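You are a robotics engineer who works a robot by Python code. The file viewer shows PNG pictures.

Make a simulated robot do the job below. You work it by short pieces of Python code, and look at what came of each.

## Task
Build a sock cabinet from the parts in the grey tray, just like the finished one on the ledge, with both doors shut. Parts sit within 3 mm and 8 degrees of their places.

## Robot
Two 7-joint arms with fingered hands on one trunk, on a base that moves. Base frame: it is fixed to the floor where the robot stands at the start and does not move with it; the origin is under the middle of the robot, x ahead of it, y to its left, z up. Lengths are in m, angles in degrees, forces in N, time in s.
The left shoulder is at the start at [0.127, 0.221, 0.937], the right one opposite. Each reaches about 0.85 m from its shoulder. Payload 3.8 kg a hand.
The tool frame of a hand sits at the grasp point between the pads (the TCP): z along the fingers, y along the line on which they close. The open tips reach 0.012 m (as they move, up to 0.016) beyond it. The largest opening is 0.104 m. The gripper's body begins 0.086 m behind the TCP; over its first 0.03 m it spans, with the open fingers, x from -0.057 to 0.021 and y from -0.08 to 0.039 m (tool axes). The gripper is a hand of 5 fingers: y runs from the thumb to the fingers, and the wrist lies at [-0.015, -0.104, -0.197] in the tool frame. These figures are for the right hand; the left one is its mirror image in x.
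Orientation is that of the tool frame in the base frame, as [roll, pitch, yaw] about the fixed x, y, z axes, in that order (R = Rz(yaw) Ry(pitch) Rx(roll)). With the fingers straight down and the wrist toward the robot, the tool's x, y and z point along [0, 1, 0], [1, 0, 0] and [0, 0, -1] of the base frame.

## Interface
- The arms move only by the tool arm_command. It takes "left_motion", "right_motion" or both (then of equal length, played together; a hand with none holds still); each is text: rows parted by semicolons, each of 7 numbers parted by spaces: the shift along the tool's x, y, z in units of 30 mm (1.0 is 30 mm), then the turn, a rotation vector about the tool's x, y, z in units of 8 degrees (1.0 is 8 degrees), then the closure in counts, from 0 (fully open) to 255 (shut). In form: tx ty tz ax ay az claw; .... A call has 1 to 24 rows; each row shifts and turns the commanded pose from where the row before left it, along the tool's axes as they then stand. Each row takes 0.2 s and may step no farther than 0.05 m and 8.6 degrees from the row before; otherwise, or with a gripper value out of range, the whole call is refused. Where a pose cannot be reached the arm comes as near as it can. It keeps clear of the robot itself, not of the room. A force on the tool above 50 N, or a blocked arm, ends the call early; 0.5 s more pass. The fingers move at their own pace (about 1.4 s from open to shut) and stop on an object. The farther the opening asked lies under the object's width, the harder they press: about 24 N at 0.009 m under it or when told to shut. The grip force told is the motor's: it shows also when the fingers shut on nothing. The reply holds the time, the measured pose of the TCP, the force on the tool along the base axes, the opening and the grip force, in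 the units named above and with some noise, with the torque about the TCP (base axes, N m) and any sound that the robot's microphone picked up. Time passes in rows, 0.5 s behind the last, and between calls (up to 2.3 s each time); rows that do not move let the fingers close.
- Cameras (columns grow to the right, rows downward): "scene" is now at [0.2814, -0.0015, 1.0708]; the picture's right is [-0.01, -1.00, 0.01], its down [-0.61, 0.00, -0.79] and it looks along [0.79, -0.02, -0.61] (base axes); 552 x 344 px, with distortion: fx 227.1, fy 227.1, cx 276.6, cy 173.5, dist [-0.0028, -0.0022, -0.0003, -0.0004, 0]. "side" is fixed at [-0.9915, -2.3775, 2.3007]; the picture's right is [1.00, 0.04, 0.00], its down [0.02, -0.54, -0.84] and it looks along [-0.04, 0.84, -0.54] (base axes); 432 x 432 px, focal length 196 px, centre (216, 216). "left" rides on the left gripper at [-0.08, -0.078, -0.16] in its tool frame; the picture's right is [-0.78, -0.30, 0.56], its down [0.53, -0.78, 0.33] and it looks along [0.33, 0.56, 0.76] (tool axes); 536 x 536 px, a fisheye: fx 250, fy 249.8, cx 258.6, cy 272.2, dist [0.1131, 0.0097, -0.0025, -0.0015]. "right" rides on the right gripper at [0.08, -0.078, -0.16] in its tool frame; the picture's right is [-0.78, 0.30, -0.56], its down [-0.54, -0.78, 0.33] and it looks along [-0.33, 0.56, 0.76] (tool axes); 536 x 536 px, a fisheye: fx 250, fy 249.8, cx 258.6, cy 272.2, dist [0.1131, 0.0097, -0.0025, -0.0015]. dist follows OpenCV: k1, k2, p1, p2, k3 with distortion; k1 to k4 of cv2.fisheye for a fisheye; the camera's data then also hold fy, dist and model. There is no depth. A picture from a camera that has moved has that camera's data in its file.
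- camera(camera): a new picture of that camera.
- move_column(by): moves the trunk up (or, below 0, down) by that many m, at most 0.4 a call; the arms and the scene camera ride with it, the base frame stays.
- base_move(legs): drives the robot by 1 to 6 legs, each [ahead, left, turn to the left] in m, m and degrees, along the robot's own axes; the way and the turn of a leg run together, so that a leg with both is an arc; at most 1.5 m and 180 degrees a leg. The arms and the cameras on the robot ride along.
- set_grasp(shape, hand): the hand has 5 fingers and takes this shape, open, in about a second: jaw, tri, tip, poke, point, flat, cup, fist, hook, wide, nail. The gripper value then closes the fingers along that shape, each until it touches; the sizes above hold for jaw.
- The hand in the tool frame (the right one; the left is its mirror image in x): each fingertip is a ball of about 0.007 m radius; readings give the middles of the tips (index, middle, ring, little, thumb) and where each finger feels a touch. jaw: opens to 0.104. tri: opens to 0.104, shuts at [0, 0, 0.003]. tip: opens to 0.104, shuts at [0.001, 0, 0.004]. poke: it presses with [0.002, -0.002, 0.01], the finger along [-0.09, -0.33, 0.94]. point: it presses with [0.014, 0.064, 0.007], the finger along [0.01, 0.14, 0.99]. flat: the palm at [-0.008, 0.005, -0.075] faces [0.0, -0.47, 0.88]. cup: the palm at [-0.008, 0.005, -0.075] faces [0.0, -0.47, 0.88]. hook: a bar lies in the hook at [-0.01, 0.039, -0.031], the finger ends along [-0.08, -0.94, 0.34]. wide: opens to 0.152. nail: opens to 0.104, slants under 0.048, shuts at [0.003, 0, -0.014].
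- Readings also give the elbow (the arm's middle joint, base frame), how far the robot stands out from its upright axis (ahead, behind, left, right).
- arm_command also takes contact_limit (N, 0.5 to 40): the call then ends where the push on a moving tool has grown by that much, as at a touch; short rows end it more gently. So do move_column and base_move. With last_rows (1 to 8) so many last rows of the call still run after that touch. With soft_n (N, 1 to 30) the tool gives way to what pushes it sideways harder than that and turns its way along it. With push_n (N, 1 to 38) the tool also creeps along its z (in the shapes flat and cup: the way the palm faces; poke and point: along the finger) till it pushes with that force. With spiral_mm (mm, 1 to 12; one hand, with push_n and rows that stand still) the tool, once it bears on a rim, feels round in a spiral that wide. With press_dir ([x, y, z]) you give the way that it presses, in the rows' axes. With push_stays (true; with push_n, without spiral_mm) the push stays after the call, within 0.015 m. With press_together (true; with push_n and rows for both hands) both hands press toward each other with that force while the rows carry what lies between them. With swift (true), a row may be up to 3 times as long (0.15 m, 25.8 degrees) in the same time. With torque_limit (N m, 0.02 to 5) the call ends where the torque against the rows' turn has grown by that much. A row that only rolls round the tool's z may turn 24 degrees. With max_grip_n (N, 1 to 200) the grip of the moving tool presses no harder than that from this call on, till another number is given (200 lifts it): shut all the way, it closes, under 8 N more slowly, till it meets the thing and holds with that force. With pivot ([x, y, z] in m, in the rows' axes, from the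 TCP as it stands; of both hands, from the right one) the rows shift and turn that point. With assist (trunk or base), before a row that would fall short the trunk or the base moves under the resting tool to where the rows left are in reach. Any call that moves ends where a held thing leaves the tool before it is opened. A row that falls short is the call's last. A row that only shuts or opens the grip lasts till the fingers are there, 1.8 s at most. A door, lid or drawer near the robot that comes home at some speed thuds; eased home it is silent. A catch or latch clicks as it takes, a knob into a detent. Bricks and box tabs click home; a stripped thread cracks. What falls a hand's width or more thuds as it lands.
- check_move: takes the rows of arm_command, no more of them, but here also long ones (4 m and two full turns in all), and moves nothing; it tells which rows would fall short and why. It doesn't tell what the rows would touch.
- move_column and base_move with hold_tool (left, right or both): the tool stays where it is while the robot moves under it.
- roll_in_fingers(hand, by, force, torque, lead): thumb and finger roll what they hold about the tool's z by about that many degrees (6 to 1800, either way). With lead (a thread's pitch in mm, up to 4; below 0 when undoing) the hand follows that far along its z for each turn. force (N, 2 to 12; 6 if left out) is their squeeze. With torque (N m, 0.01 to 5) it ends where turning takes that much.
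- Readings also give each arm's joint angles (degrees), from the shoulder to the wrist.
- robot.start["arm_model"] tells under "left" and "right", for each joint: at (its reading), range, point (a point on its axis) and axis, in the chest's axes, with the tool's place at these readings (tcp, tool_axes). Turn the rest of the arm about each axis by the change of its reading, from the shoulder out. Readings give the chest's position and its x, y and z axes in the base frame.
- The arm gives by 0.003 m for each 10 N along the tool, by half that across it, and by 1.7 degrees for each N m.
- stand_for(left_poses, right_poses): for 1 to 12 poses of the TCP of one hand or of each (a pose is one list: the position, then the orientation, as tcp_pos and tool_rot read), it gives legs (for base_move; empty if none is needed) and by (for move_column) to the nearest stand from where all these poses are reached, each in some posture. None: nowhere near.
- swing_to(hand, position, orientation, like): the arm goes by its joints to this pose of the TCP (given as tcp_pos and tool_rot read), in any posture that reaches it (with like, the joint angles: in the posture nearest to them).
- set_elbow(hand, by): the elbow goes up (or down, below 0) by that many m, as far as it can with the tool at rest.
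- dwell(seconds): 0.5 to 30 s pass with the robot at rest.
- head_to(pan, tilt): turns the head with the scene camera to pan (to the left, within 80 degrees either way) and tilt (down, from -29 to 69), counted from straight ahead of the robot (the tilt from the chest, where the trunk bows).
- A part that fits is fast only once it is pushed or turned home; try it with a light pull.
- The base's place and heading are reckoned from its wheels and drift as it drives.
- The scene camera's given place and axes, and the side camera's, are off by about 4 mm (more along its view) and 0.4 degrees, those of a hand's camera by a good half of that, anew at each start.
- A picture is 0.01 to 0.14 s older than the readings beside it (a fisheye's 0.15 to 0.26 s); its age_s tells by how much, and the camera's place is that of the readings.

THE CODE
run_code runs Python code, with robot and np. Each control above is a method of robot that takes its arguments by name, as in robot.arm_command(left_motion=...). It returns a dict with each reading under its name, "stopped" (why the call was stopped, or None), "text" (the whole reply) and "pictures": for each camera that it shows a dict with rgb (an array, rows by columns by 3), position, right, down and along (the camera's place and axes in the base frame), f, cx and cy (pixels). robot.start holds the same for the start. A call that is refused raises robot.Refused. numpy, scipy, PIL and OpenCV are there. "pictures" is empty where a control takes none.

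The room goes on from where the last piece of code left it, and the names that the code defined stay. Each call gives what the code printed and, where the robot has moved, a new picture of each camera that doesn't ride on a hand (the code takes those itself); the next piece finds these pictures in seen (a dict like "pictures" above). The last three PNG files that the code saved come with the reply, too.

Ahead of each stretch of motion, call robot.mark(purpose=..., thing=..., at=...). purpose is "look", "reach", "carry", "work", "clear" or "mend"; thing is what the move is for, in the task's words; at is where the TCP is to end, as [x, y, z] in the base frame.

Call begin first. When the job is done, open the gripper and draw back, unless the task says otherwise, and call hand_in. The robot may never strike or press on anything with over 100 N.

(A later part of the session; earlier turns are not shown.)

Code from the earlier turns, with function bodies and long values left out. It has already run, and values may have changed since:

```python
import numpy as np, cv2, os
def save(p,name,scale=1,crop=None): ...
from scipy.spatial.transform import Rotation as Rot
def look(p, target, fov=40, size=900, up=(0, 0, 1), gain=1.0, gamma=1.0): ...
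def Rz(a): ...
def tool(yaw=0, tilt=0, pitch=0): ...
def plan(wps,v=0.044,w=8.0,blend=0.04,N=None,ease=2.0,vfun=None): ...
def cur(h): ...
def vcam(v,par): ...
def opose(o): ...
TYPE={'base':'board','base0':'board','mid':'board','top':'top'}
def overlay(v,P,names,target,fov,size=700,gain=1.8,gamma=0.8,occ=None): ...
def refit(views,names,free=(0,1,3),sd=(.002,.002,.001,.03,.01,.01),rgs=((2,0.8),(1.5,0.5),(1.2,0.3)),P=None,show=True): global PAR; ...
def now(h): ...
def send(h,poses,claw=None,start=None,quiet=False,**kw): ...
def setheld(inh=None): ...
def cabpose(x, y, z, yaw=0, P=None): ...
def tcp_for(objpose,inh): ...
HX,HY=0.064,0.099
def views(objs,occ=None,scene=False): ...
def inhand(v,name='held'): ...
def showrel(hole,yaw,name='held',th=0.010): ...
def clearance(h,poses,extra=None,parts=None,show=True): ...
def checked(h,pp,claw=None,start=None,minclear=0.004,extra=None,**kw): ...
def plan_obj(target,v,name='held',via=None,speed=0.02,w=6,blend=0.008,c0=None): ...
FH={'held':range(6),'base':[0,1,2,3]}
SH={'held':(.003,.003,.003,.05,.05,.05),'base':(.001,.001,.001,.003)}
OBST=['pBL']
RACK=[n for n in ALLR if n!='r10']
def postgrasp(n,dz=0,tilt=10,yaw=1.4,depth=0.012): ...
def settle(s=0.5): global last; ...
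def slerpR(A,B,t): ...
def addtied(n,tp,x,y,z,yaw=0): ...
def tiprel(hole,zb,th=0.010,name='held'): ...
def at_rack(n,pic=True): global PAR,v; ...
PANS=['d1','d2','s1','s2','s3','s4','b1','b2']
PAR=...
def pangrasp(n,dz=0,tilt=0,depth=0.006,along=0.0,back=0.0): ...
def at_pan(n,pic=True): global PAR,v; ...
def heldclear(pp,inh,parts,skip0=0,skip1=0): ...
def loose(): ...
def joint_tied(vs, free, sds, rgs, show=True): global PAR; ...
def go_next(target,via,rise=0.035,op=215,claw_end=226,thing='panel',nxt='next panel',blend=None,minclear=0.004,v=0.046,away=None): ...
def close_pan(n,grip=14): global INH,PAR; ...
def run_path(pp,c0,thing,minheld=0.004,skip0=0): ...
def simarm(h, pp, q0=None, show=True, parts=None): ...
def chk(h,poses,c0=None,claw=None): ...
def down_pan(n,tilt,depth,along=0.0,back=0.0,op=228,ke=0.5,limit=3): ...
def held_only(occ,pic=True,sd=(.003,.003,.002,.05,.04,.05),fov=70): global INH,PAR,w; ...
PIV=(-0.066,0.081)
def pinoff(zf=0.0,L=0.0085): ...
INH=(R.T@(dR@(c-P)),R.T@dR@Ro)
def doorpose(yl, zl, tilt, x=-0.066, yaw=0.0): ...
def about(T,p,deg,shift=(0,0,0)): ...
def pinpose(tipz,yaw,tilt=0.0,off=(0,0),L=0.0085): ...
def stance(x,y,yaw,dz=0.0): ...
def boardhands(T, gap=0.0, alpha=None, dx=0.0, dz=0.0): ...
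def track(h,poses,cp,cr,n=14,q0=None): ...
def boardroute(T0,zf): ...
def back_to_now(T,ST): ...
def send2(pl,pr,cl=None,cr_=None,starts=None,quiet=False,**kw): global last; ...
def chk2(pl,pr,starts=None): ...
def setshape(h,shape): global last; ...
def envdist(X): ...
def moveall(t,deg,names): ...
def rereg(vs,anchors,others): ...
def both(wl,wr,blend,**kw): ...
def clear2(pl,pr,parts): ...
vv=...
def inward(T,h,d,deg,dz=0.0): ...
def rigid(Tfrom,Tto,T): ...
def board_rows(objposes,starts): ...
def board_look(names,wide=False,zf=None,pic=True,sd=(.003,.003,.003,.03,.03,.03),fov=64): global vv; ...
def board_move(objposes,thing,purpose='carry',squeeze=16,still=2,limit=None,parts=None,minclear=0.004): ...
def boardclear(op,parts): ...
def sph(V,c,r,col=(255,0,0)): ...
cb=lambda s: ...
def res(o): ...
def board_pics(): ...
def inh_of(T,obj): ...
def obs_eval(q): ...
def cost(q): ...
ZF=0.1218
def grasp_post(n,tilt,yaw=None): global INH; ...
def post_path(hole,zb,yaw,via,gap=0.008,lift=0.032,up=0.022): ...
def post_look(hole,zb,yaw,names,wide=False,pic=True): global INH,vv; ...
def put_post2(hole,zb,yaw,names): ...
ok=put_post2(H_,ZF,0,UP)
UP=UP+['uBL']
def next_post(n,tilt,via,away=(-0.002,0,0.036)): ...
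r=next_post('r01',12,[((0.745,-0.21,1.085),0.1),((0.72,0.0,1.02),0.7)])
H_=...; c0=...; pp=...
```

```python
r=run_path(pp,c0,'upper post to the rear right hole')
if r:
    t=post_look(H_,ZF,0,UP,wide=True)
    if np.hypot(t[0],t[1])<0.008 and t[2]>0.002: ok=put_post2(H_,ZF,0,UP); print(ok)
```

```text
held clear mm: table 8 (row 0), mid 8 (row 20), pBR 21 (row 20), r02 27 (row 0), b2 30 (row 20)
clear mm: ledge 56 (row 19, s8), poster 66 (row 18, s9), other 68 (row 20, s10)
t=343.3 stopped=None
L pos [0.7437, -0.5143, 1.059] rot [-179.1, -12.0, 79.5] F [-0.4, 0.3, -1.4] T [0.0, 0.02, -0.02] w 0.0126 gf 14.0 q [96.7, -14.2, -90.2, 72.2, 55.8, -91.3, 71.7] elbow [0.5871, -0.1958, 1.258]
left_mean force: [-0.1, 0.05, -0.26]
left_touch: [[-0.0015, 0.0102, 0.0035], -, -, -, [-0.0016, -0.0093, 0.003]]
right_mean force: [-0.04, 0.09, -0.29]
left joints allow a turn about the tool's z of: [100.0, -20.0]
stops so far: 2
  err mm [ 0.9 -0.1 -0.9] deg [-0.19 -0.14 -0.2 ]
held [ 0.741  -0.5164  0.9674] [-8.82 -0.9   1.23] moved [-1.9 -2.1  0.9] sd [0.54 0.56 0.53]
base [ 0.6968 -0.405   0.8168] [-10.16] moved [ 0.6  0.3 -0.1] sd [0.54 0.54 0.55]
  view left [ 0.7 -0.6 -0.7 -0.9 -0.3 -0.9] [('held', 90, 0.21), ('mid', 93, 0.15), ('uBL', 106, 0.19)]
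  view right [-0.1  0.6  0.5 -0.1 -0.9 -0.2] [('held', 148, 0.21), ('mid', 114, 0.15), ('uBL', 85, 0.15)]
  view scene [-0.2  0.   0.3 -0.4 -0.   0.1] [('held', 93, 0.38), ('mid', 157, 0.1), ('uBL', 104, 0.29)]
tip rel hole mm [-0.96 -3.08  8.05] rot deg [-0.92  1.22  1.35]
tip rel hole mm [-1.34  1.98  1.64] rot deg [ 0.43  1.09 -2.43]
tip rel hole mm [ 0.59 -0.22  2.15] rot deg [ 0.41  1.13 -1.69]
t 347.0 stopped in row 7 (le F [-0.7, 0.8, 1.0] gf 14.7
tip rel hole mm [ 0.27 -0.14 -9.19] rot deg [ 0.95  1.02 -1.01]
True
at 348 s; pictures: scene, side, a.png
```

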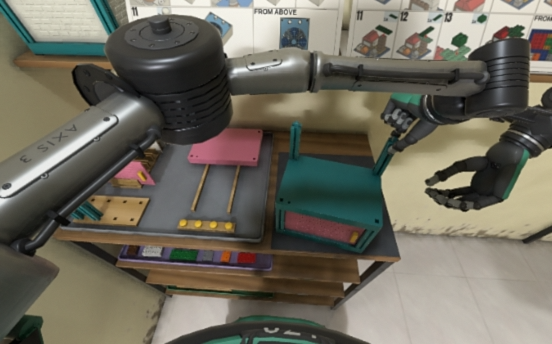

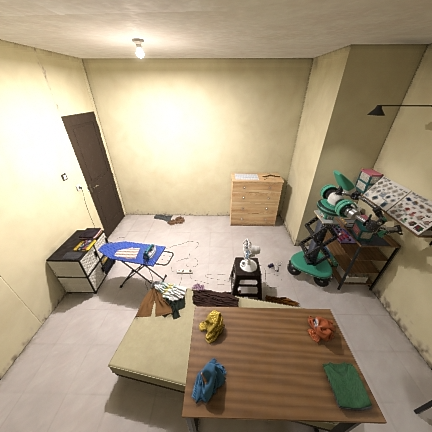

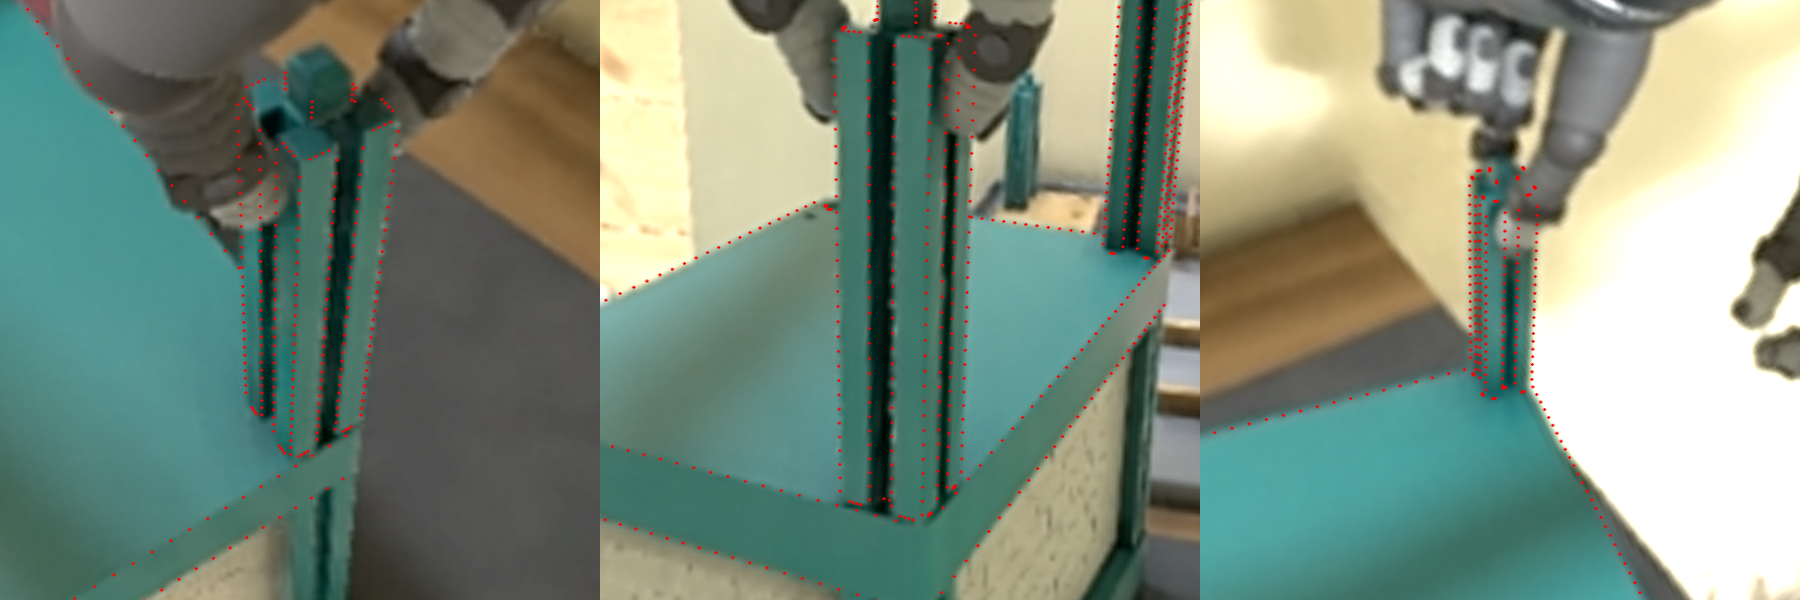

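```python
addtied('uBR','post',HX,-HY,ZF,0); UP=UP+['uBR']
r=next_post('r02',14,[((0.705,-0.36,1.092),0.1),((0.715,-0.18,1.075),0.3),((0.72,0.05,1.01),0.8)])
if r:
    H_=(-HX,-HY); pp,c0=post_path(H_,ZF,0,[((0.715,0.06,1.0),0.3),((0.715,-0.20,1.08),0.9),((0.665,-0.41,1.082),1.0)])
    heldclear(pp,INH,OBST+RACK+PANS+loose()); clearance('left',pp); o_=simarm('left',pp)
```

```text
clear mm: uBR 46 (row 0, s10), ledge 59 (row 0, s8), other 59 (row 0, s10)
22 rows
t=353.8 stopped=None
L pos [0.6347, 0.1961, 0.9421] rot [179.9, -13.9, 91.6] F [-0.8, -0.5, 1.1] T [-0.04, -0.01, -0.05] w 0.0316 gf 0.1 q [85.7, 113.7, -103.8, 122.1, 52.6, -38.9, 23.6] elbow [0.2206, 0.1823, 1.2459]
left_mean force: [-0.19, 0.46, -0.21]
right_mean force: [-0.32, 0.26, -0.03]
left joints allow a turn about the tool's z of: [190.0, -140.0]
stops so far: 2
  err mm [-1.3  0.1 -0.6] deg [-0.1  -0.1   0.22]
r02 [0.6385 0.1964 0.8156] [1.17 0.   0.  ] moved mm [ 1.5  0.2 -0.1] sd [0.37 0.63 0.8 ] [(124, 0.14)]
clear mm: wall 63 (row 0, s9), table 147 (row 4, s7), ledge 180 (row 0, s9)
t=356.7 stopped=None
L pos [0.6362, 0.1958, 0.9055] rot [179.8, -14.0, 91.1] F [-0.4, -0.4, 0.6] T [-0.01, 0.0, 0.0] w 0.0136 gf 6.6 q [84.7, 110.4, -109.0, 118.9, 45.7, -34.1, 29.5] elbow [0.2352, 0.1842, 1.2431]
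left_mean force: [0.11, -0.06, 0.31]
left_touch: [[0.0, 0.0078, 0.0048], -, -, -, [0.0014, -0.0121, 0.003]]
right_mean force: [-0.05, -0.02, 0.16]
left joints allow a turn about the tool's z of: [10.0, -140.0]
stops so far: 2
  err mm [-1.9 -0.4 -1.6] deg [-0.18 -0.24  0.14]
hand really at [0.6349 0.1964 0.9066] reading off by [-1.3  0.6  1.1] [('r03', 38, 0.13), ('top', 97, 0.16), ('d1', 125, 0.2)]
axis in tool [ 0.2518 -0.0637 -0.9657] [-0.0223  0.0034  0.0882]
22 rows every row is in reach
held clear mm: mid 8 (row 21), table 9 (row 0), pFR 21 (row 21), r03 27 (row 0), s1 31 (row 21)
clear mm: wall 63 (row 0, s9), ledge 68 (row 10, s8), other 74 (row 21, s7)
arm: max err 0.0000, least margin 10, end q [  98.  -13.  -90.   95.   62. -104.   88.] elbow [ 0.59  -0.189  1.266]
  links clear mm: wall 42 (row 5), poster 187 (row 5), ledge 187 (row 6)
at 357 s; pictures: scene, side, b.png, a.png
```

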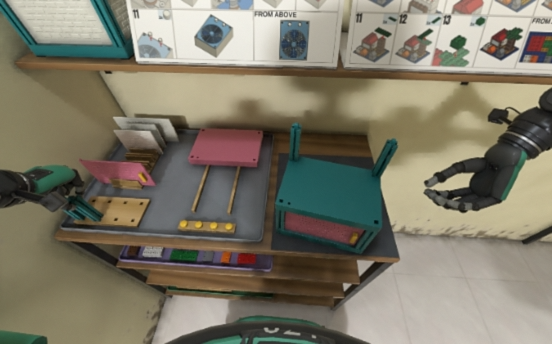

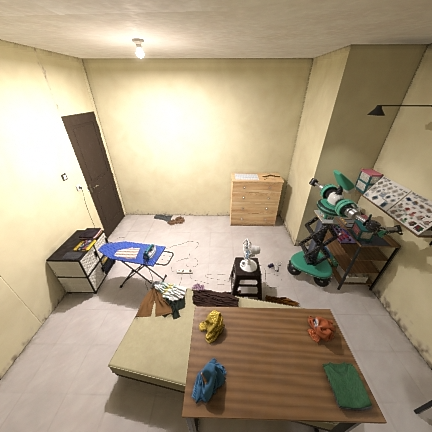

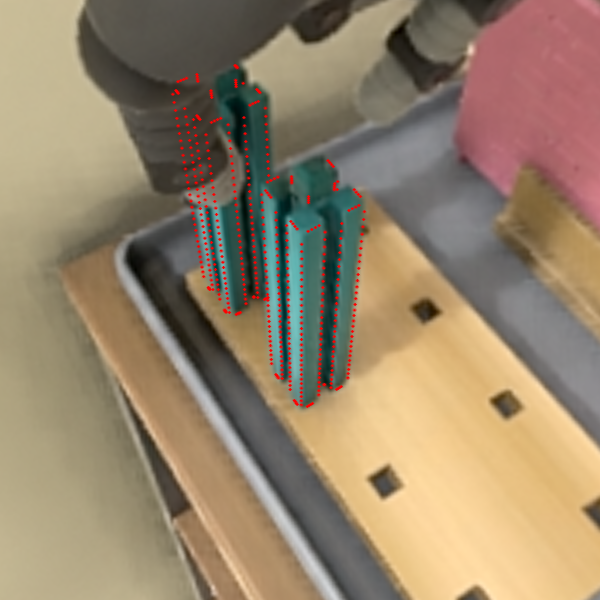

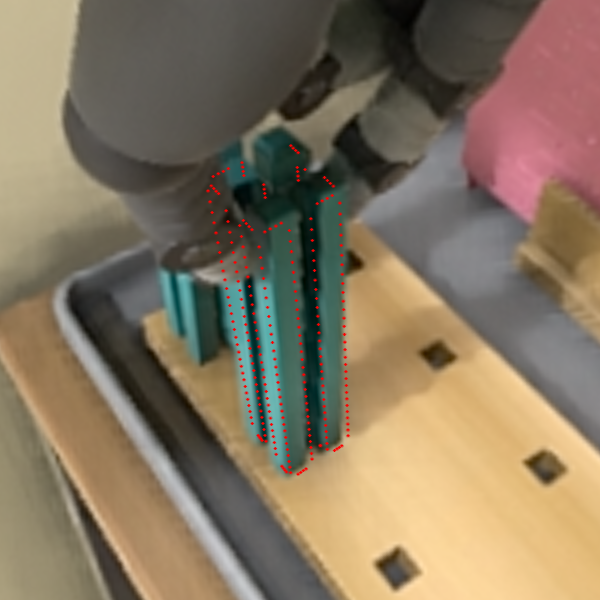

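```python
def nominal_post():
    global INH
    z=INH[1][:,2].copy(); z[1]=0.0; z/=np.linalg.norm(z); y=np.cross(z,[0,1,0]); y/=np.linalg.norm(y); INH=(np.array([INH[0][0],0.0,INH[0][2]]),np.stack([np.cross(y,z),y,z],1))
nominal_post()
pp,c0=post_path(H_,ZF,0,[((0.715,0.06,1.0),0.3),((0.715,-0.20,1.08),0.9),((0.665,-0.41,1.082),1.0)])
r=run_path(pp,c0,'upper post to the front right hole')
if r:
    t=post_look(H_,ZF,0,UP,wide=True)
    if np.hypot(t[0],t[1])<0.008 and t[2]>0.002: ok=put_post2(H_,ZF,0,UP); print(ok)
```

```text
22 rows every row is in reach
held clear mm: mid 8 (row 21), table 9 (row 0), pFR 21 (row 21), r03 27 (row 0), s1 31 (row 21)
clear mm: wall 63 (row 0, s9), ledge 71 (row 9, s8), uBL 79 (row 14, s7)
t=361.6 stopped=None
L pos [0.6169, -0.4917, 1.0608] rot [179.9, -14.7, 79.8] F [0.6, -0.5, -0.3] T [-0.01, 0.01, 0.03] w 0.0134 gf 14.2 q [103.8, -12.8, -93.3, 97.3, 64.5, -101.4, 92.6] elbow [0.5882, -0.1892, 1.2871]
left_mean force: [0.2, -0.14, -0.5]
left_touch: [[0.0003, 0.0094, 0.0044], -, -, -, [-0.0003, -0.0107, 0.0031]]
right_mean force: [0.05, -0.46, 0.07]
left joints allow a turn about the tool's z of: [150.0, -30.0]
stops so far: 2
  err mm [1.1 0.4 2.2] deg [ 0.07 -0.11 -0.02]
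held [ 0.614  -0.4898  0.9698] [-7.66  0.95  1.43] moved [-3.2  1.1  0. ] sd [0.55 0.55 0.56]
base [ 0.6967 -0.4051  0.8175] [-10.12] moved [0.2 0.2 0.4] sd [0.53 0.54 0.53]
  view left [ 1.4  0.1  0.3 -0.   0.7 -0.4] [('held', 140, 0.23), ('mid', 96, 0.15), ('uBR', 114, 0.18)]
  view right [ 0.2  0.8 -0.4 -0.2 -0.2  0.1] [('held', 95, 0.12), ('mid', 89, 0.19), ('uBL', 93, 0.15), ('uBR', 170, 0.27)]
  view scene [-0.2 -0.3  0.3 -0.4  0.3 -0.2] [('held', 64, 0.16), ('mid', 110, 0.1), ('uBL', 103, 0.21), ('uBR', 85, 0.5)]
tip rel hole mm [-2.81  1.29  9.83] rot deg [0.92 1.45 2.45]
tip rel hole mm [-0.49  0.94  3.16] rot deg [0.18 0.16 0.59]
t 364.7 stopped in row 7 (le F [0.0, 0.2, 2.1] gf 14.1
tip rel hole mm [-0.55  0.28 -9.49] rot deg [ 0.29  0.33 -0.49]
True
at 365 s; pictures: scene, side, a.png
```

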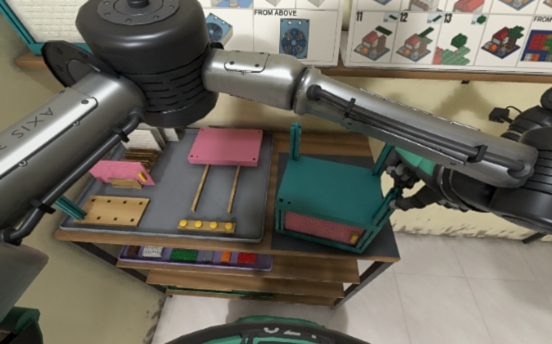

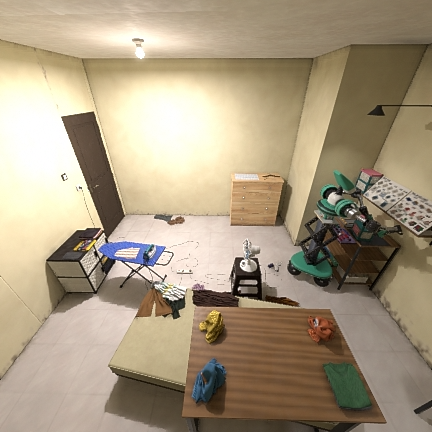

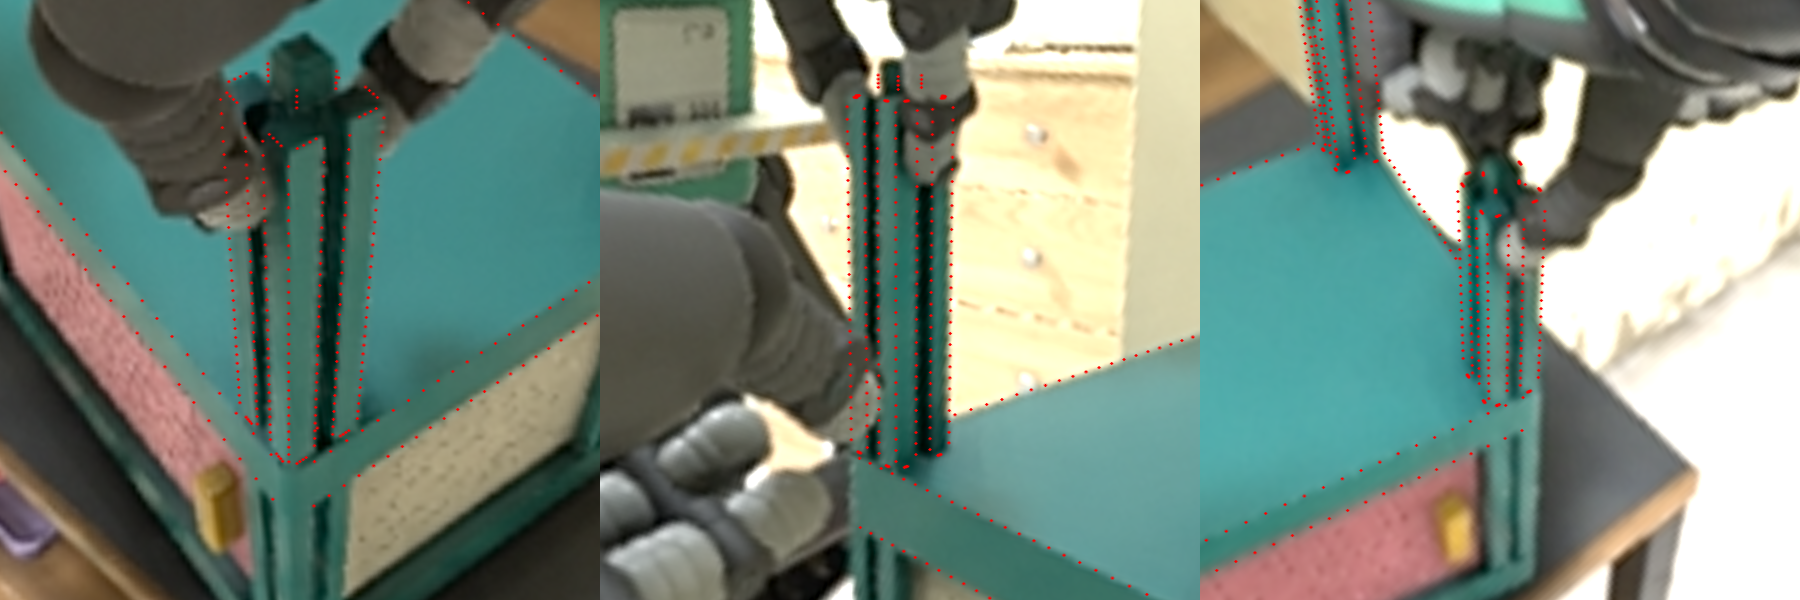

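```python
addtied('uFR','post',-HX,-HY,ZF,0); UP=UP+['uFR']
r=next_post('r03',24,[((0.67,-0.38,1.085),0.1),((0.715,-0.18,1.07),0.3),((0.72,0.10,1.0),0.8)])
if r:
    nominal_post(); H_=(-HX,HY); pp,c0=post_path(H_,ZF,0,[((0.72,0.10,1.0),0.3),((0.72,-0.17,1.08),0.9)])
    heldclear(pp,INH,OBST+RACK+PANS+loose()); clearance('left',pp); o_=simarm('left',pp)
```

```text
clear mm: wall 30 (row 20, s9), uFR 44 (row 0, s10), r03 68 (row 20, s7)
23 rows
t=371.5 stopped=None
L pos [0.6362, 0.2418, 0.942] rot [-179.9, -23.8, 91.2] F [-0.7, 0.2, 0.2] T [0.01, 0.0, 0.01] w 0.0332 gf 0.0 q [95.9, 114.4, -112.0, 119.2, 43.0, -42.7, 19.9] elbow [0.2173, 0.1822, 1.2235]
left_mean force: [0.09, 0.14, -0.27]
right_mean force: [-0.14, 0.0, 0.1]
left joints allow a turn about the tool's z of: [190.0, -140.0]
stops so far: 2
  err mm [ 1.3 -1.  -0.6] deg [-0.2   0.09 -0.11]
r03 [0.6383 0.2431 0.816 ] [1.57 0.   0.  ] moved mm [ 2.5 -0.4  0.3] sd [0.35 0.72 0.77] [(115, 0.1)]
clear mm: wall 30 (row 0, s9), table 143 (row 4, s7), ledge 178 (row 0, s9)
t=374.3 stopped=None
L pos [0.6365, 0.244, 0.9066] rot [-180.0, -24.4, 91.7] F [-0.5, -0.8, 0.7] T [-0.06, 0.01, 0.0] w 0.0133 gf 14.1 q [95.5, 111.1, -117.6, 116.2, 35.4, -39.3, 27.7] elbow [0.2304, 0.1848, 1.2236]
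left_mean force: [0.06, -0.14, -0.08]
left_touch: [[0.0, 0.0089, 0.004], -, -, -, [0.0002, -0.0109, 0.0025]]
right_mean force: [-0.01, 0.04, 0.14]
left joints allow a turn about the tool's z of: [200.0, -140.0]
stops so far: 2
  err mm [-0.6  1.2 -0.6] deg [0.21 0.16 0.03]
hand really at [0.6364 0.244  0.9078] reading off by [-0.1 -0.   1.2] [('top', 50, 0.33), ('d1', 133, 0.18)]
axis in tool [ 0.4453 -0.0383 -0.8946] [-0.0389  0.0021  0.0831]
19 rows every row is in reach
held clear mm: mid 8 (row 18), table 8 (row 0), pFL 21 (row 18), d1 28 (row 6), s2 31 (row 18)
clear mm: wall 30 (row 0, s9), ledge 66 (row 10, s8), poster 74 (row 12, s9)
arm: max err 0.0000, least margin 7, end q [ 103.   18.  -97.  125.   59. -108.   83.] elbow [ 0.595 -0.033  1.286]
  links clear mm: wall 42 (row 5), poster 182 (row 5), ledge 186 (row 6)
at 374 s; pictures: scene, side, b.png, a.png
```

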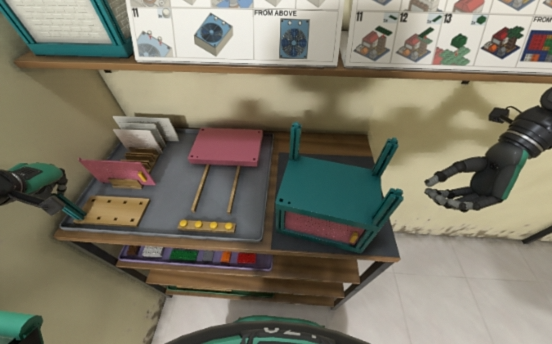

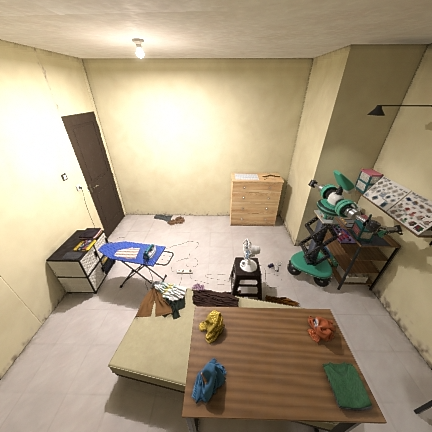

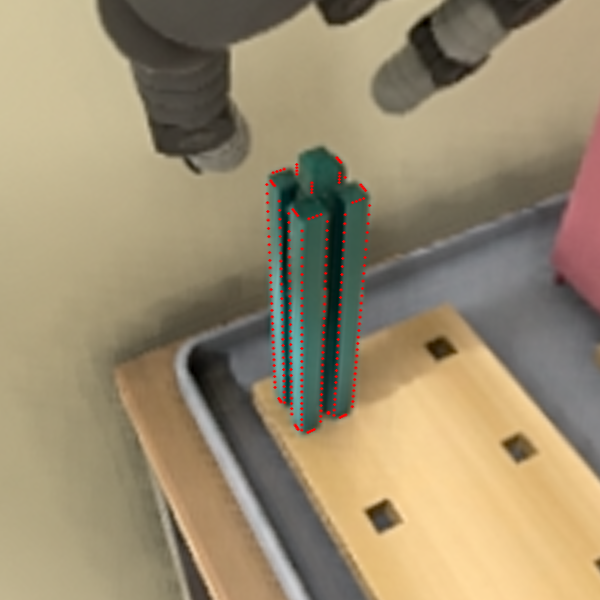

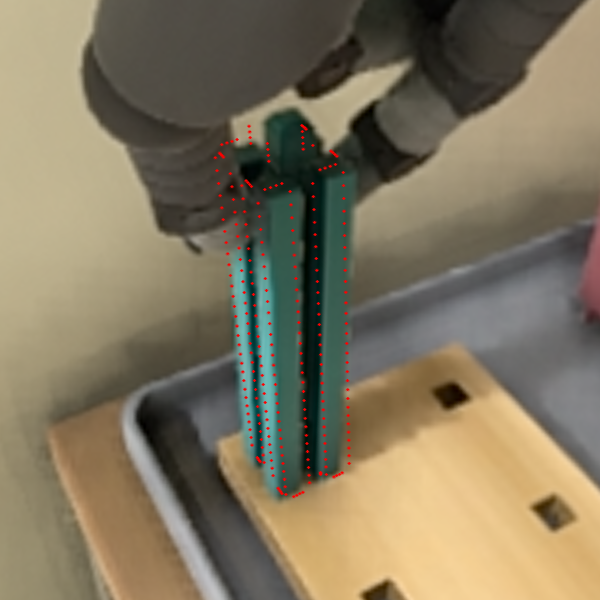

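```python
r=run_path(pp,c0,'upper post to the front left hole')
if r:
    t=post_look(H_,ZF,0,UP,wide=True)
    pv=cabpose(*PIV,ZF)[0]; Vp=look(vcam(vv[0],PAR),pv,8,600,gain=2.5,gamma=0.7)
    if np.hypot(t[0],t[1])<0.008 and t[2]>0.002: ok=put_post2(H_,ZF,0,UP); print(ok)
    save(np.hstack([Vp['rgb'],look(vcam(vv[0],PAR),pv,8,600,gain=2.5,gamma=0.7)['rgb']]),'b.png')
```

```text
held clear mm: mid 8 (row 18), table 8 (row 0), pFL 21 (row 18), d1 28 (row 6), s2 31 (row 18)
clear mm: wall 30 (row 0, s9), ledge 66 (row 10, s8), poster 74 (row 12, s9)
t=378.7 stopped=None
L pos [0.6518, -0.297, 1.0608] rot [179.8, -26.2, 80.0] F [-0.1, -0.8, -0.2] T [-0.02, -0.01, 0.02] w 0.0131 gf 14.2 q [114.2, 16.9, -103.5, 125.4, 67.0, -99.7, 87.7] elbow [0.5848, -0.0398, 1.336]
left_mean force: [-0.18, 0.06, -0.57]
left_touch: [[0.0003, 0.0082, 0.0034], -, -, -, [0.0, -0.0105, 0.0026]]
right_mean force: [-0.16, 0.31, 0.59]
left joints allow a turn about the tool's z of: [230.0, -100.0]
stops so far: 2
  err mm [1.6 1.4 1.2] deg [-0.29 -0.13 -0.02]
held [ 0.6514 -0.2947  0.9685] [-9.95  2.04  0.6 ] moved [-1.   0.6 -0.5] sd [0.61 0.56 0.6 ]
base [ 0.6965 -0.4056  0.8172] [-10.06] moved [ 0.1 -0.7 -0.1] sd [0.53 0.52 0.53]
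  view left [ 0.8 -0.4  0.8 -0.7 -2.2  1.2] [('held', 128, 0.16), ('mid', 94, 0.13), ('uBL', 140, 0.23), ('uBR', 227, 0.2), ('uFR', 155, 0.22)]
  view right [-0.1  0.5 -0.  -0.1 -0.6 -0.9] [('held', 51, 0.14), ('mid', 80, 0.19), ('uBL', 86, 0.14), ('uBR', 167, 0.31), ('uFR', 110, 0.12)]
  view scene [-0.6 -0.1 -1.  -0.2 -0.   0.1] [('held', 56, 0.3), ('mid', 68, 0.15), ('uBR', 77, 0.27), ('uFR', 70, 0.26)]
tip rel hole mm [0.12 2.68 8.77] rot deg [2.03 0.6  0.1 ]
tip rel hole mm [0.26 0.3  3.68] rot deg [ 0.84 -0.02 -0.34]
t 381.8 stopped in row 8 (le F [0.7, 0.7, 0.2] gf 14.2
tip rel hole mm [-0.13  0.97 -9.65] rot deg [ 1.38  0.01 -0.8 ]
True
at 382 s; pictures: scene, side, a.png, b.png
```

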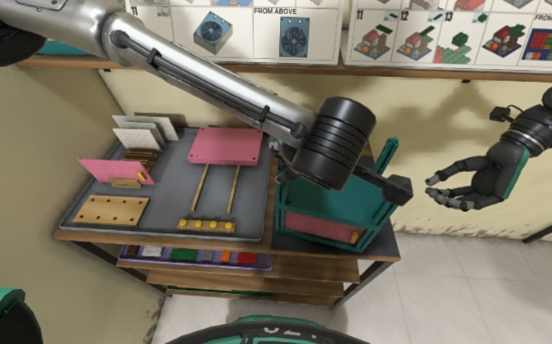

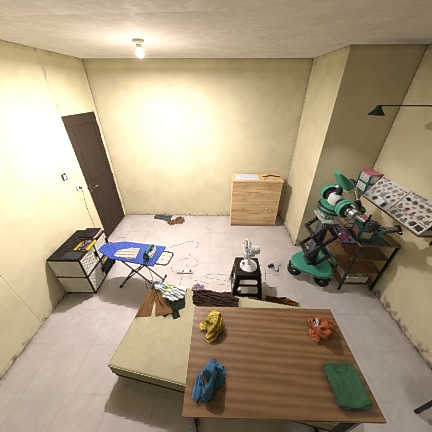

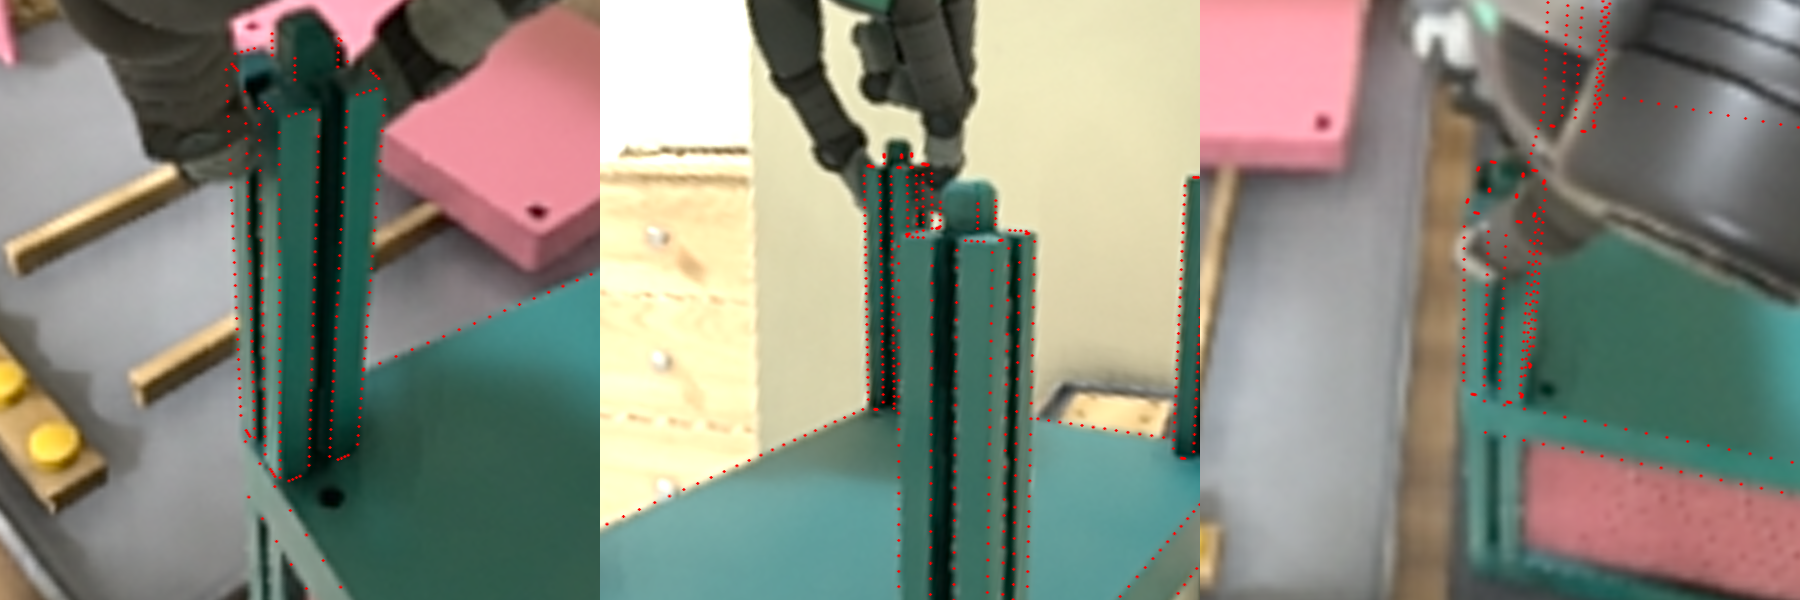

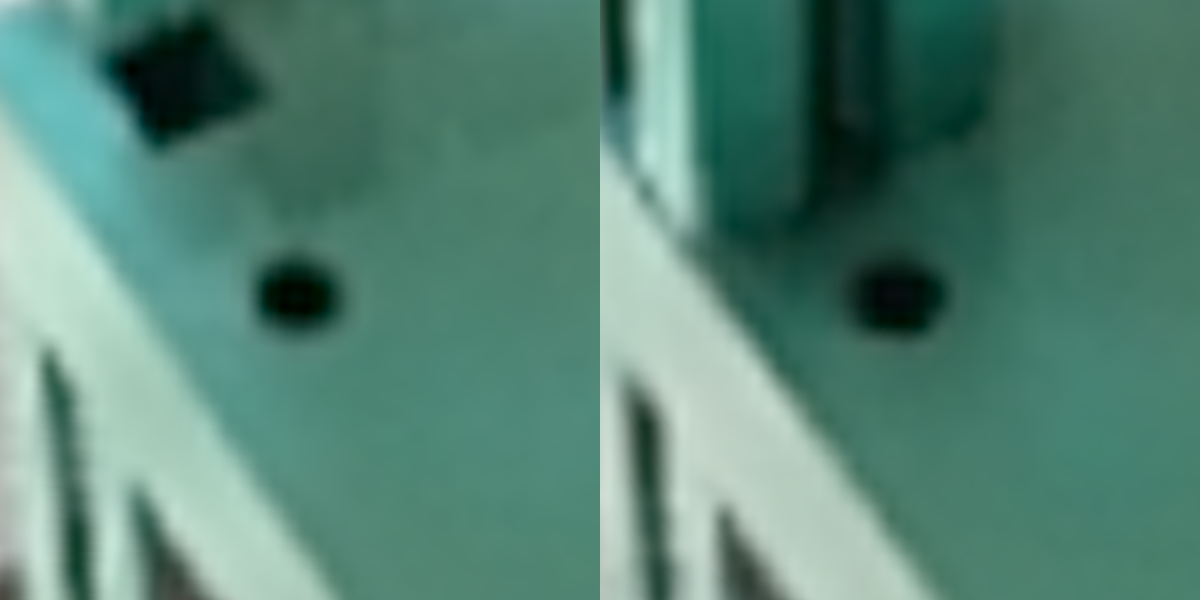

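```python
addtied('uFL','post',-HX,HY,ZF,0); UP=UP+['uFL']
def doorcheck(n,zf,vs):
    vs=[dict(w) for w in vs]; TYPE['t_d']='door'; PAR['t_d']=PAR[n].copy()
    for w in vs: w['objs']=['t_d']; w['occ']=[k for k in w['occ'] if k not in(n,'held')]+['t_d']
    P2=refit(vs,['t_d'],free=(0,1,3,5),sd=(.001,.001,.001,.05,.01,.05),rgs=((5,2),(4,1.2),(3,0.8),(2,0.5),(1.3,0.3)),show=True)
    c,R=opose(P2['t_d']); cb,Rb=cabpose(PIV[0],0,zf); print('door off mm',(Rb.T@(c-cb)*1000).round(1),'rot',np.degrees(Rot.from_matrix(Rb.T@R).as_rotvec()).round(2))
doorcheck('d2',0.0,vv)
c0=now('left'); tgt=pangrasp('b1',0.031,54,0.012); Tg=pangrasp('b1',0,54,0.012); ih=inh_of(Tg,opose(PAR['b1']))
Th=tcp_for(cabpose(HX,0,ZF+0.118,0),ih); Tb=tcp_for(cabpose(HX,0,ZF,0),ih); R0=Tg[1]
go=[(c0[0]+[0,0,0.04],c0[1]),(np.array([0.72,-0.2,1.09]),slerpR(c0[1],R0,0.2)),(np.array([0.80,-0.03,0.99]),slerpR(c0[1],R0,0.8)),(np.array([0.86,0.03,0.94]),R0),(np.array([0.94,0.09,0.935]),R0),tgt]
back=[Tg,tgt,(np.array([0.951,-0.03,0.939]),R0),(np.array([0.85,-0.06,0.945]),Rz(-14)@R0),(np.array([0.775,-0.08,1.05]),Rz(-28)@R0),(np.array([0.76,-0.14,1.165]),Rz(-34)@R0),(np.array([0.76,-0.32,1.168]),Rz(-26)@R0),Th,Tb]
print(chk('left',go,c0)); print(chk('left',go+back,c0))
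pr_=plan([c0]+go+back,blend=0.0001); o_=simarm('left',pr_); clearance('left',pr_)
for (q,e,m,pts),(P,R) in list(zip(o_,pr_))[::3]: print(P.round(3),q.round(0),round(m),round(e*1000),pts[3].round(2))
```

```text
t_d [ 0.6316 -0.394   0.8282] [-9.95  0.    0.01] moved mm [0.2 0.2 0. ] sd [0.15 0.36 0.  ] [(31, 0.06), (27, 0.06)]
door off mm [0.2 0.3 0.5] rot [-0.    0.01  0.07]
every row is in reach
every row is in reach
arm: max err 0.0091, least margin 0, end q [ 101.  -23. -111.   64.   55. -107.   55.] elbow [ 0.571 -0.237  1.262]
  links clear mm: ledge 10 (row 20), model 37 (row 16), uFR 81 (row 39)
clear mm: ledge 9 (row 21, s0), uBR 15 (row 39, s5), other 25 (row 39, s11)
[ 0.65  -0.297  1.058] [ 114.   18. -103.  127.   66.  -99.   89.] 16 0 [ 0.58 -0.03  1.33]
[ 0.71  -0.214  1.089] [ 118.   33. -107.  126.   64.  -96.   73.] 18 0 [0.55 0.04 1.34]
[ 0.763 -0.108  1.036] [ 115.   40. -120.  120.   50.  -92.   65.] 23 0 [0.54 0.07 1.31]
[ 0.821 -0.009  0.973] [ 109.   40. -131.  105.   38.  -85.   61.] 16 0 [0.55 0.07 1.28]
[0.914 0.07  0.937] [  99.   33. -132.   75.   37.  -68.   53.] 15 0 [0.57 0.05 1.25]
[0.949 0.177 0.923] [  93.   35. -133.   54.   39.  -51.   45.] 14 0 [0.57 0.05 1.22]
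[0.95  0.095 0.937] [  96.   30. -131.   61.   40.  -61.   47.] 16 0 [0.58 0.03 1.23]
[ 0.945 -0.032  0.939] [  95.   18. -128.   62.   43.  -72.   50.] 19 0 [ 0.6  -0.03  1.23]
[ 0.831 -0.065  0.972] [ 110.   35. -134.  109.   31.  -80.   59.] 13 0 [0.56 0.05 1.29]
[ 0.771 -0.096  1.08 ] [ 129.   46. -132.  132.   36.  -81.   48.] 12 0 [0.5  0.1  1.35]
[ 0.76  -0.176  1.166] [ 135.   35. -119.  129.   55.  -85.   44.] 15 0 [0.51 0.05 1.4 ]
[ 0.76  -0.307  1.168] [ 129.    7. -110.  106.   65.  -95.   51.] 20 0 [ 0.56 -0.09  1.4 ]
[ 0.759 -0.42   1.138] [ 118.  -23. -110.   66.   70. -105.   51.] 0 3 [ 0.55 -0.24  1.34]
[ 0.759 -0.42   1.039] [ 101.  -23. -111.   64.   55. -107.   55.] 0 8 [ 0.57 -0.24  1.26]
at 382 s; pictures: scene, side
```

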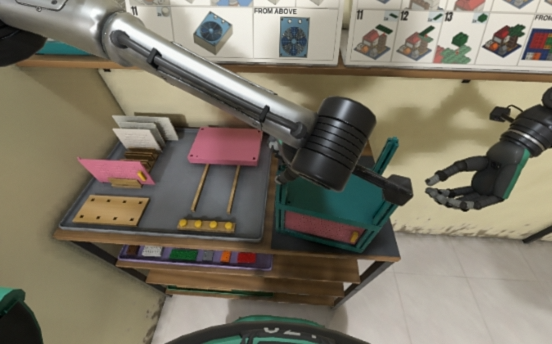

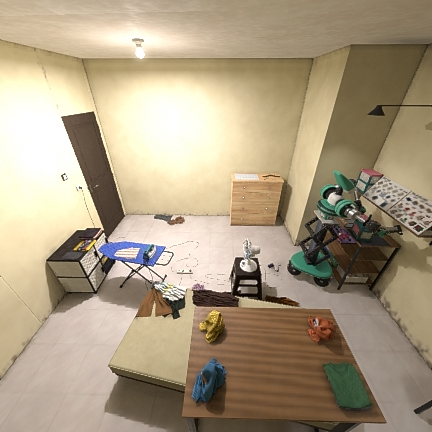

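```python
c0=now('left'); up=(c0[0]+[0.004,0,0.052],c0[1])
robot.mark(purpose='clear',thing='upper post',at=up[0].tolist())
send('left',[c0],174,start=c0,quiet=True); send('left',plan([c0,up],v=0.018),174,start=c0,quiet=True)
robot.mark(purpose='reach',thing='upper back panel',at=tgt[0].tolist()); setshape('left','tri')
c0=now('left')
pp=plan([c0,(np.array([0.72,-0.19,1.095]),slerpR(c0[1],R0,0.25)),(np.array([0.79,-0.02,0.975]),Rz(-10)@tool(1,50)),(np.array([0.86,0.03,0.937]),tool(-2,56)),(np.array([0.945,0.08,0.935]),R0),tgt],blend=[0.05,0.05,0.03,0.03],v=0.042,vfun=lambda p:0.016+0.5*np.linalg.norm(p-tgt[0]))+[tgt]*2
print(len(pp)); cl=clearance('left',pp,parts=OBST+PANS+loose()); o_=simarm('left',pp); print(chk('left',pp,c0))
```

```text
20
clear mm: ledge 13 (row 17, s0), model 27 (row 17, s0), uFL 33 (row 6, s11)
arm: max err 0.0000, least margin 14, end q [  95.   36. -131.   56.   39.  -52.   43.] elbow [0.563 0.057 1.224]
  links clear mm: ledge 13 (row 17), model 32 (row 17), poster 102 (row 14)
every row is in reach
at 386 s; pictures: scene, side
```

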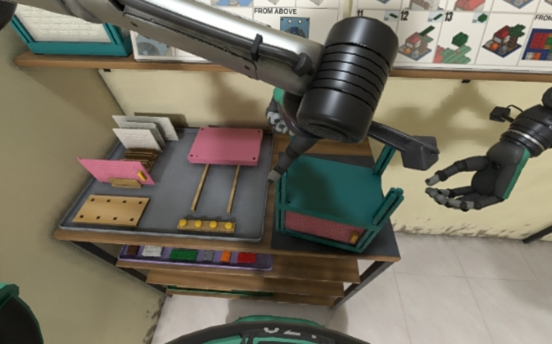

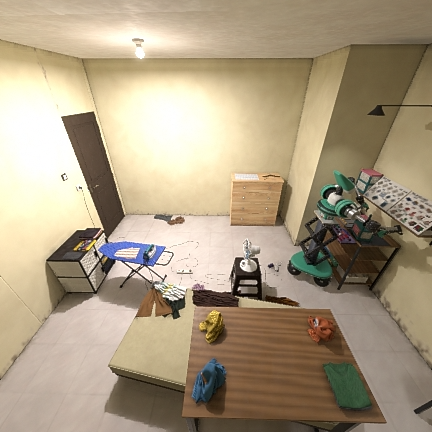

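```python
r=checked('left',pp,np.clip(np.linspace(20,420,len(pp)),0,215),start=c0,minclear=0.008)
if r: at_pan('b1')
```

```text
clear mm: ledge 13 (row 17, s0), model 27 (row 17, s0), uFL 33 (row 6, s11)
t=390.5 stopped=None
L pos [0.9498, 0.1765, 0.9362] rot [-179.6, -53.9, 91.1] F [0.1, -0.3, -0.9] T [-0.02, 0.05, -0.01] w 0.0154 gf 0.0 q [90.8, 38.4, -122.0, 56.0, 34.3, -53.7, 39.5] elbow [0.5559, 0.0666, 1.2095]
left_mean force: [0.23, 0.12, -0.1]
right_mean force: [-0.35, -0.11, -0.15]
left joints allow a turn about the tool's z of: [50.0, -50.0]
stops so far: 2
  err mm [ 1.  -0.5  1. ] deg [-0.1   0.23  0.17]
hand really at [0.9487 0.1756 0.9378] reading off by [-1.1 -0.9  1.6] [('s3', 158, 0.42), ('s4', 101, 0.35), ('b1', 126, 0.41)]
b1 [0.9492 0.1799 0.8143] [ 1.25  0.   -0.5 ] moved mm [0.4 0.1 0. ] sd [0.29 0.17 0.  ] [(128, 0.3)]
at 391 s; pictures: scene, side, a.png
```

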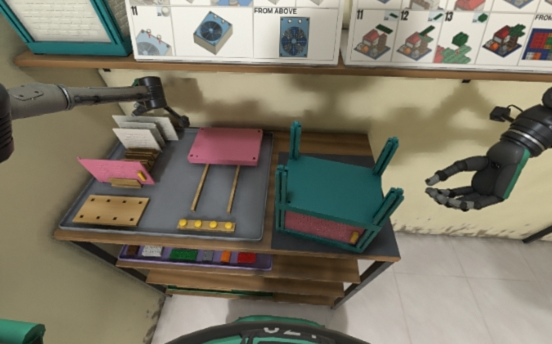

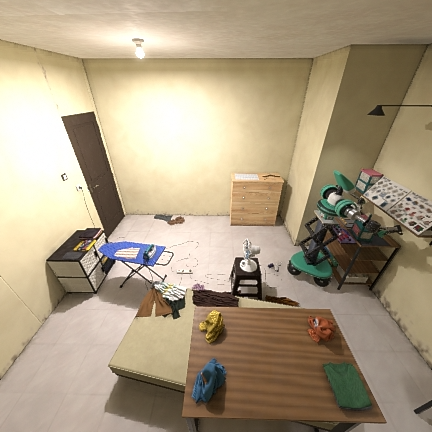

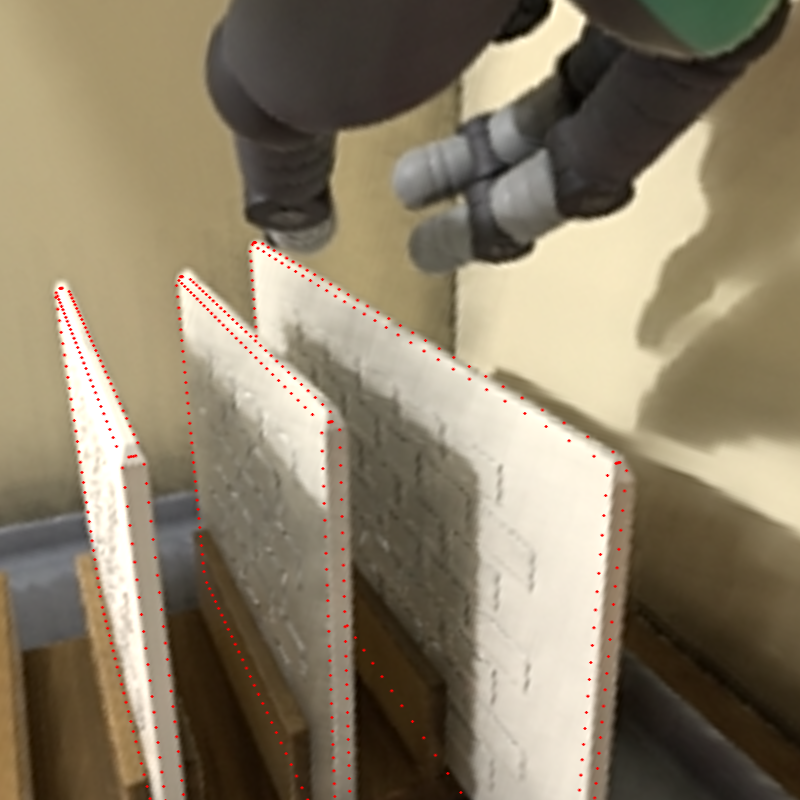

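```python
import inspect
if down_pan('b1',54,0.012,back=0.001): close_pan('b1')
```

```text
clear mm: ledge 18 (row 0, s0), model 31 (row 0, s0), back 45 (row 3, s8)
t=392.4 stopped=None
L pos [0.951, 0.1773, 0.9019] rot [179.5, -53.9, 91.7] F [0.2, 0.1, -0.5] T [0.02, 0.01, 0.0] w 0.0106 gf 0.0 q [85.8, 35.4, -121.4, 50.3, 32.2, -51.1, 42.6] elbow [0.5619, 0.0505, 1.1927]
left joints allow a turn about the tool's z of: [40.0, -40.0]
stops so far: 2
  err mm [ 1.  -1.2 -0.2] deg [-0.15 -0.1   0.07]
short of the grip pose by [ 0.5 -0.7 -0.7]
t=393.7 stopped=None
L pos [0.9512, 0.1772, 0.9019] rot [179.4, -53.8, 91.8] F [-0.4, 0.8, 0.2] T [-0.02, -0.05, 0.0] w 0.0 gf 14.1 q [85.8, 35.4, -121.4, 50.2, 32.2, -51.1, 42.6] elbow [0.5619, 0.0505, 1.1927]
left_mean force: [0.27, -0.06, 0.41]
left_touch: [[-0.0084, 0.002, 0.0034], [0.0082, 0.0015, 0.0046], -, -, [0.0, -0.0017, 0.003]]
right_mean force: [0.27, -0.05, 0.17]
left joints allow a turn about the tool's z of: [40.0, -40.0]
stops so far: 2
  err mm [ 1.3 -0.7 -0.4] deg [-0.25 -0.17  0.13]
[[-0.0088, 0.0063, 0.0037], [0.0095, 0.0068, 0.0043], [0.0253, -0.008, -0.0595], [0.0356, -0.0083, -0.0648], [-0.0002, -0.0072, 0.0033]]
hand really at [0.9501 0.1783 0.9015] reading off by [-1.1  1.1 -0.4] [('s3', 128, 0.36), ('s4', 106, 0.61), ('top', 37, 0.06)]
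held [0.9494 0.1799 0.8143] [1.03 0.   0.3 ] moved mm [0.2 0.  0. ] sd [0.24 0.28 0.  ] [(112, 0.44)]
(array([-0.0694, -0.0011,  0.0527]), array([[-0.0101,  0.59  ,  0.8073],
       [ 0.9999,  0.004 ,  0.0096],
       [ 0.0024,  0.8074, -0.5901]]))
at 394 s; pictures: scene, side, a.png
```

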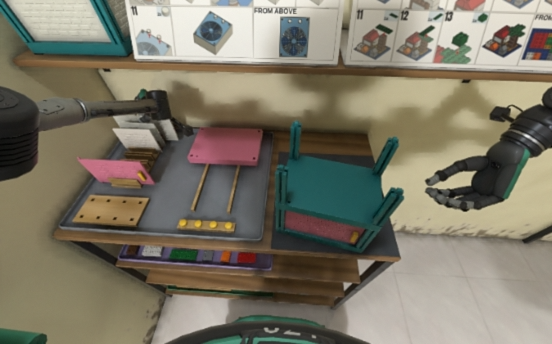

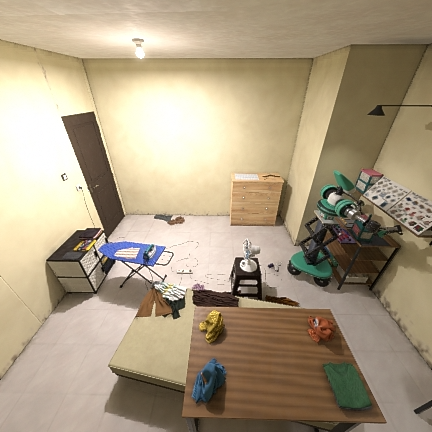

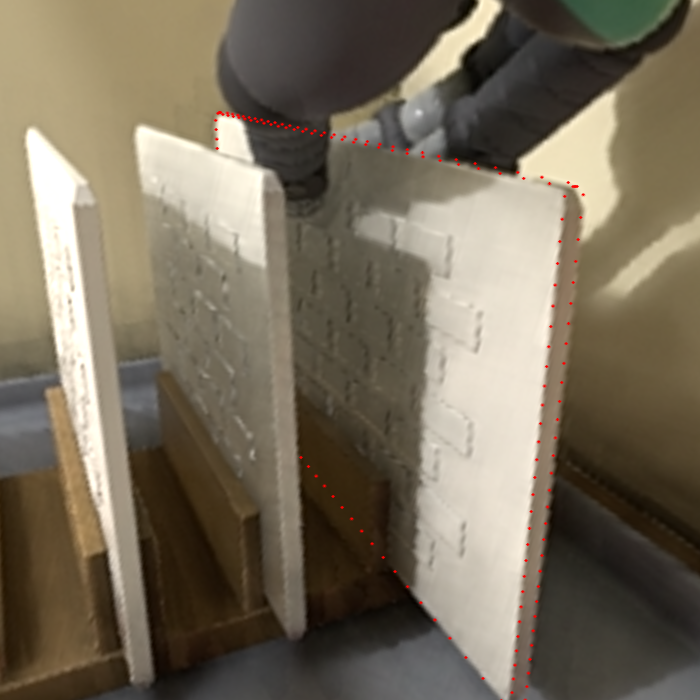

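```python
c0=now('left')
pp=[(c0[0]+[0,0,z],c0[1]) for z in (0.004,0.011,0.020,0.029,0.036)]; pp+= [pp[-1]]*2
robot.mark(purpose='carry',thing='back panel',at=pp[-1][0].tolist())
r=checked('left',pp,255,start=c0)
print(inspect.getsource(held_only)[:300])
held_only(PANS+loose())
```

```text
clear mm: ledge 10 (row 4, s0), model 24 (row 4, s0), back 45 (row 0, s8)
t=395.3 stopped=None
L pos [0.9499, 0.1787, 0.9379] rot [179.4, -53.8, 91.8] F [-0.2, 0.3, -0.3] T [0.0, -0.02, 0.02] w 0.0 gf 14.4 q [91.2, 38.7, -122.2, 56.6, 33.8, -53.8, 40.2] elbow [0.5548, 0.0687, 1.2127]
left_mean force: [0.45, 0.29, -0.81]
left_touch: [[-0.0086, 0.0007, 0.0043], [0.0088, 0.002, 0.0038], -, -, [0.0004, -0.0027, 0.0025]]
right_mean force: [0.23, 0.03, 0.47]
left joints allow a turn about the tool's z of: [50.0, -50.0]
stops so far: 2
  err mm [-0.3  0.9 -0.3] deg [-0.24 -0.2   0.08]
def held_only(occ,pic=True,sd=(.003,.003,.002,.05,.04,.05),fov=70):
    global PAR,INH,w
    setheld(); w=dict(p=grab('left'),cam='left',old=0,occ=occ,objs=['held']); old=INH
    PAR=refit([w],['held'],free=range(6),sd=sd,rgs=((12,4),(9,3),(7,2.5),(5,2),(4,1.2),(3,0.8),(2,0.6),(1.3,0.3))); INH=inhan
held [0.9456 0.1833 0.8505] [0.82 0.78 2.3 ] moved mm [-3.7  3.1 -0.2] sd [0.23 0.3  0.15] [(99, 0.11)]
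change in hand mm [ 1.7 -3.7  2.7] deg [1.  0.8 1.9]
at 395 s; pictures: scene, side, a.png
```

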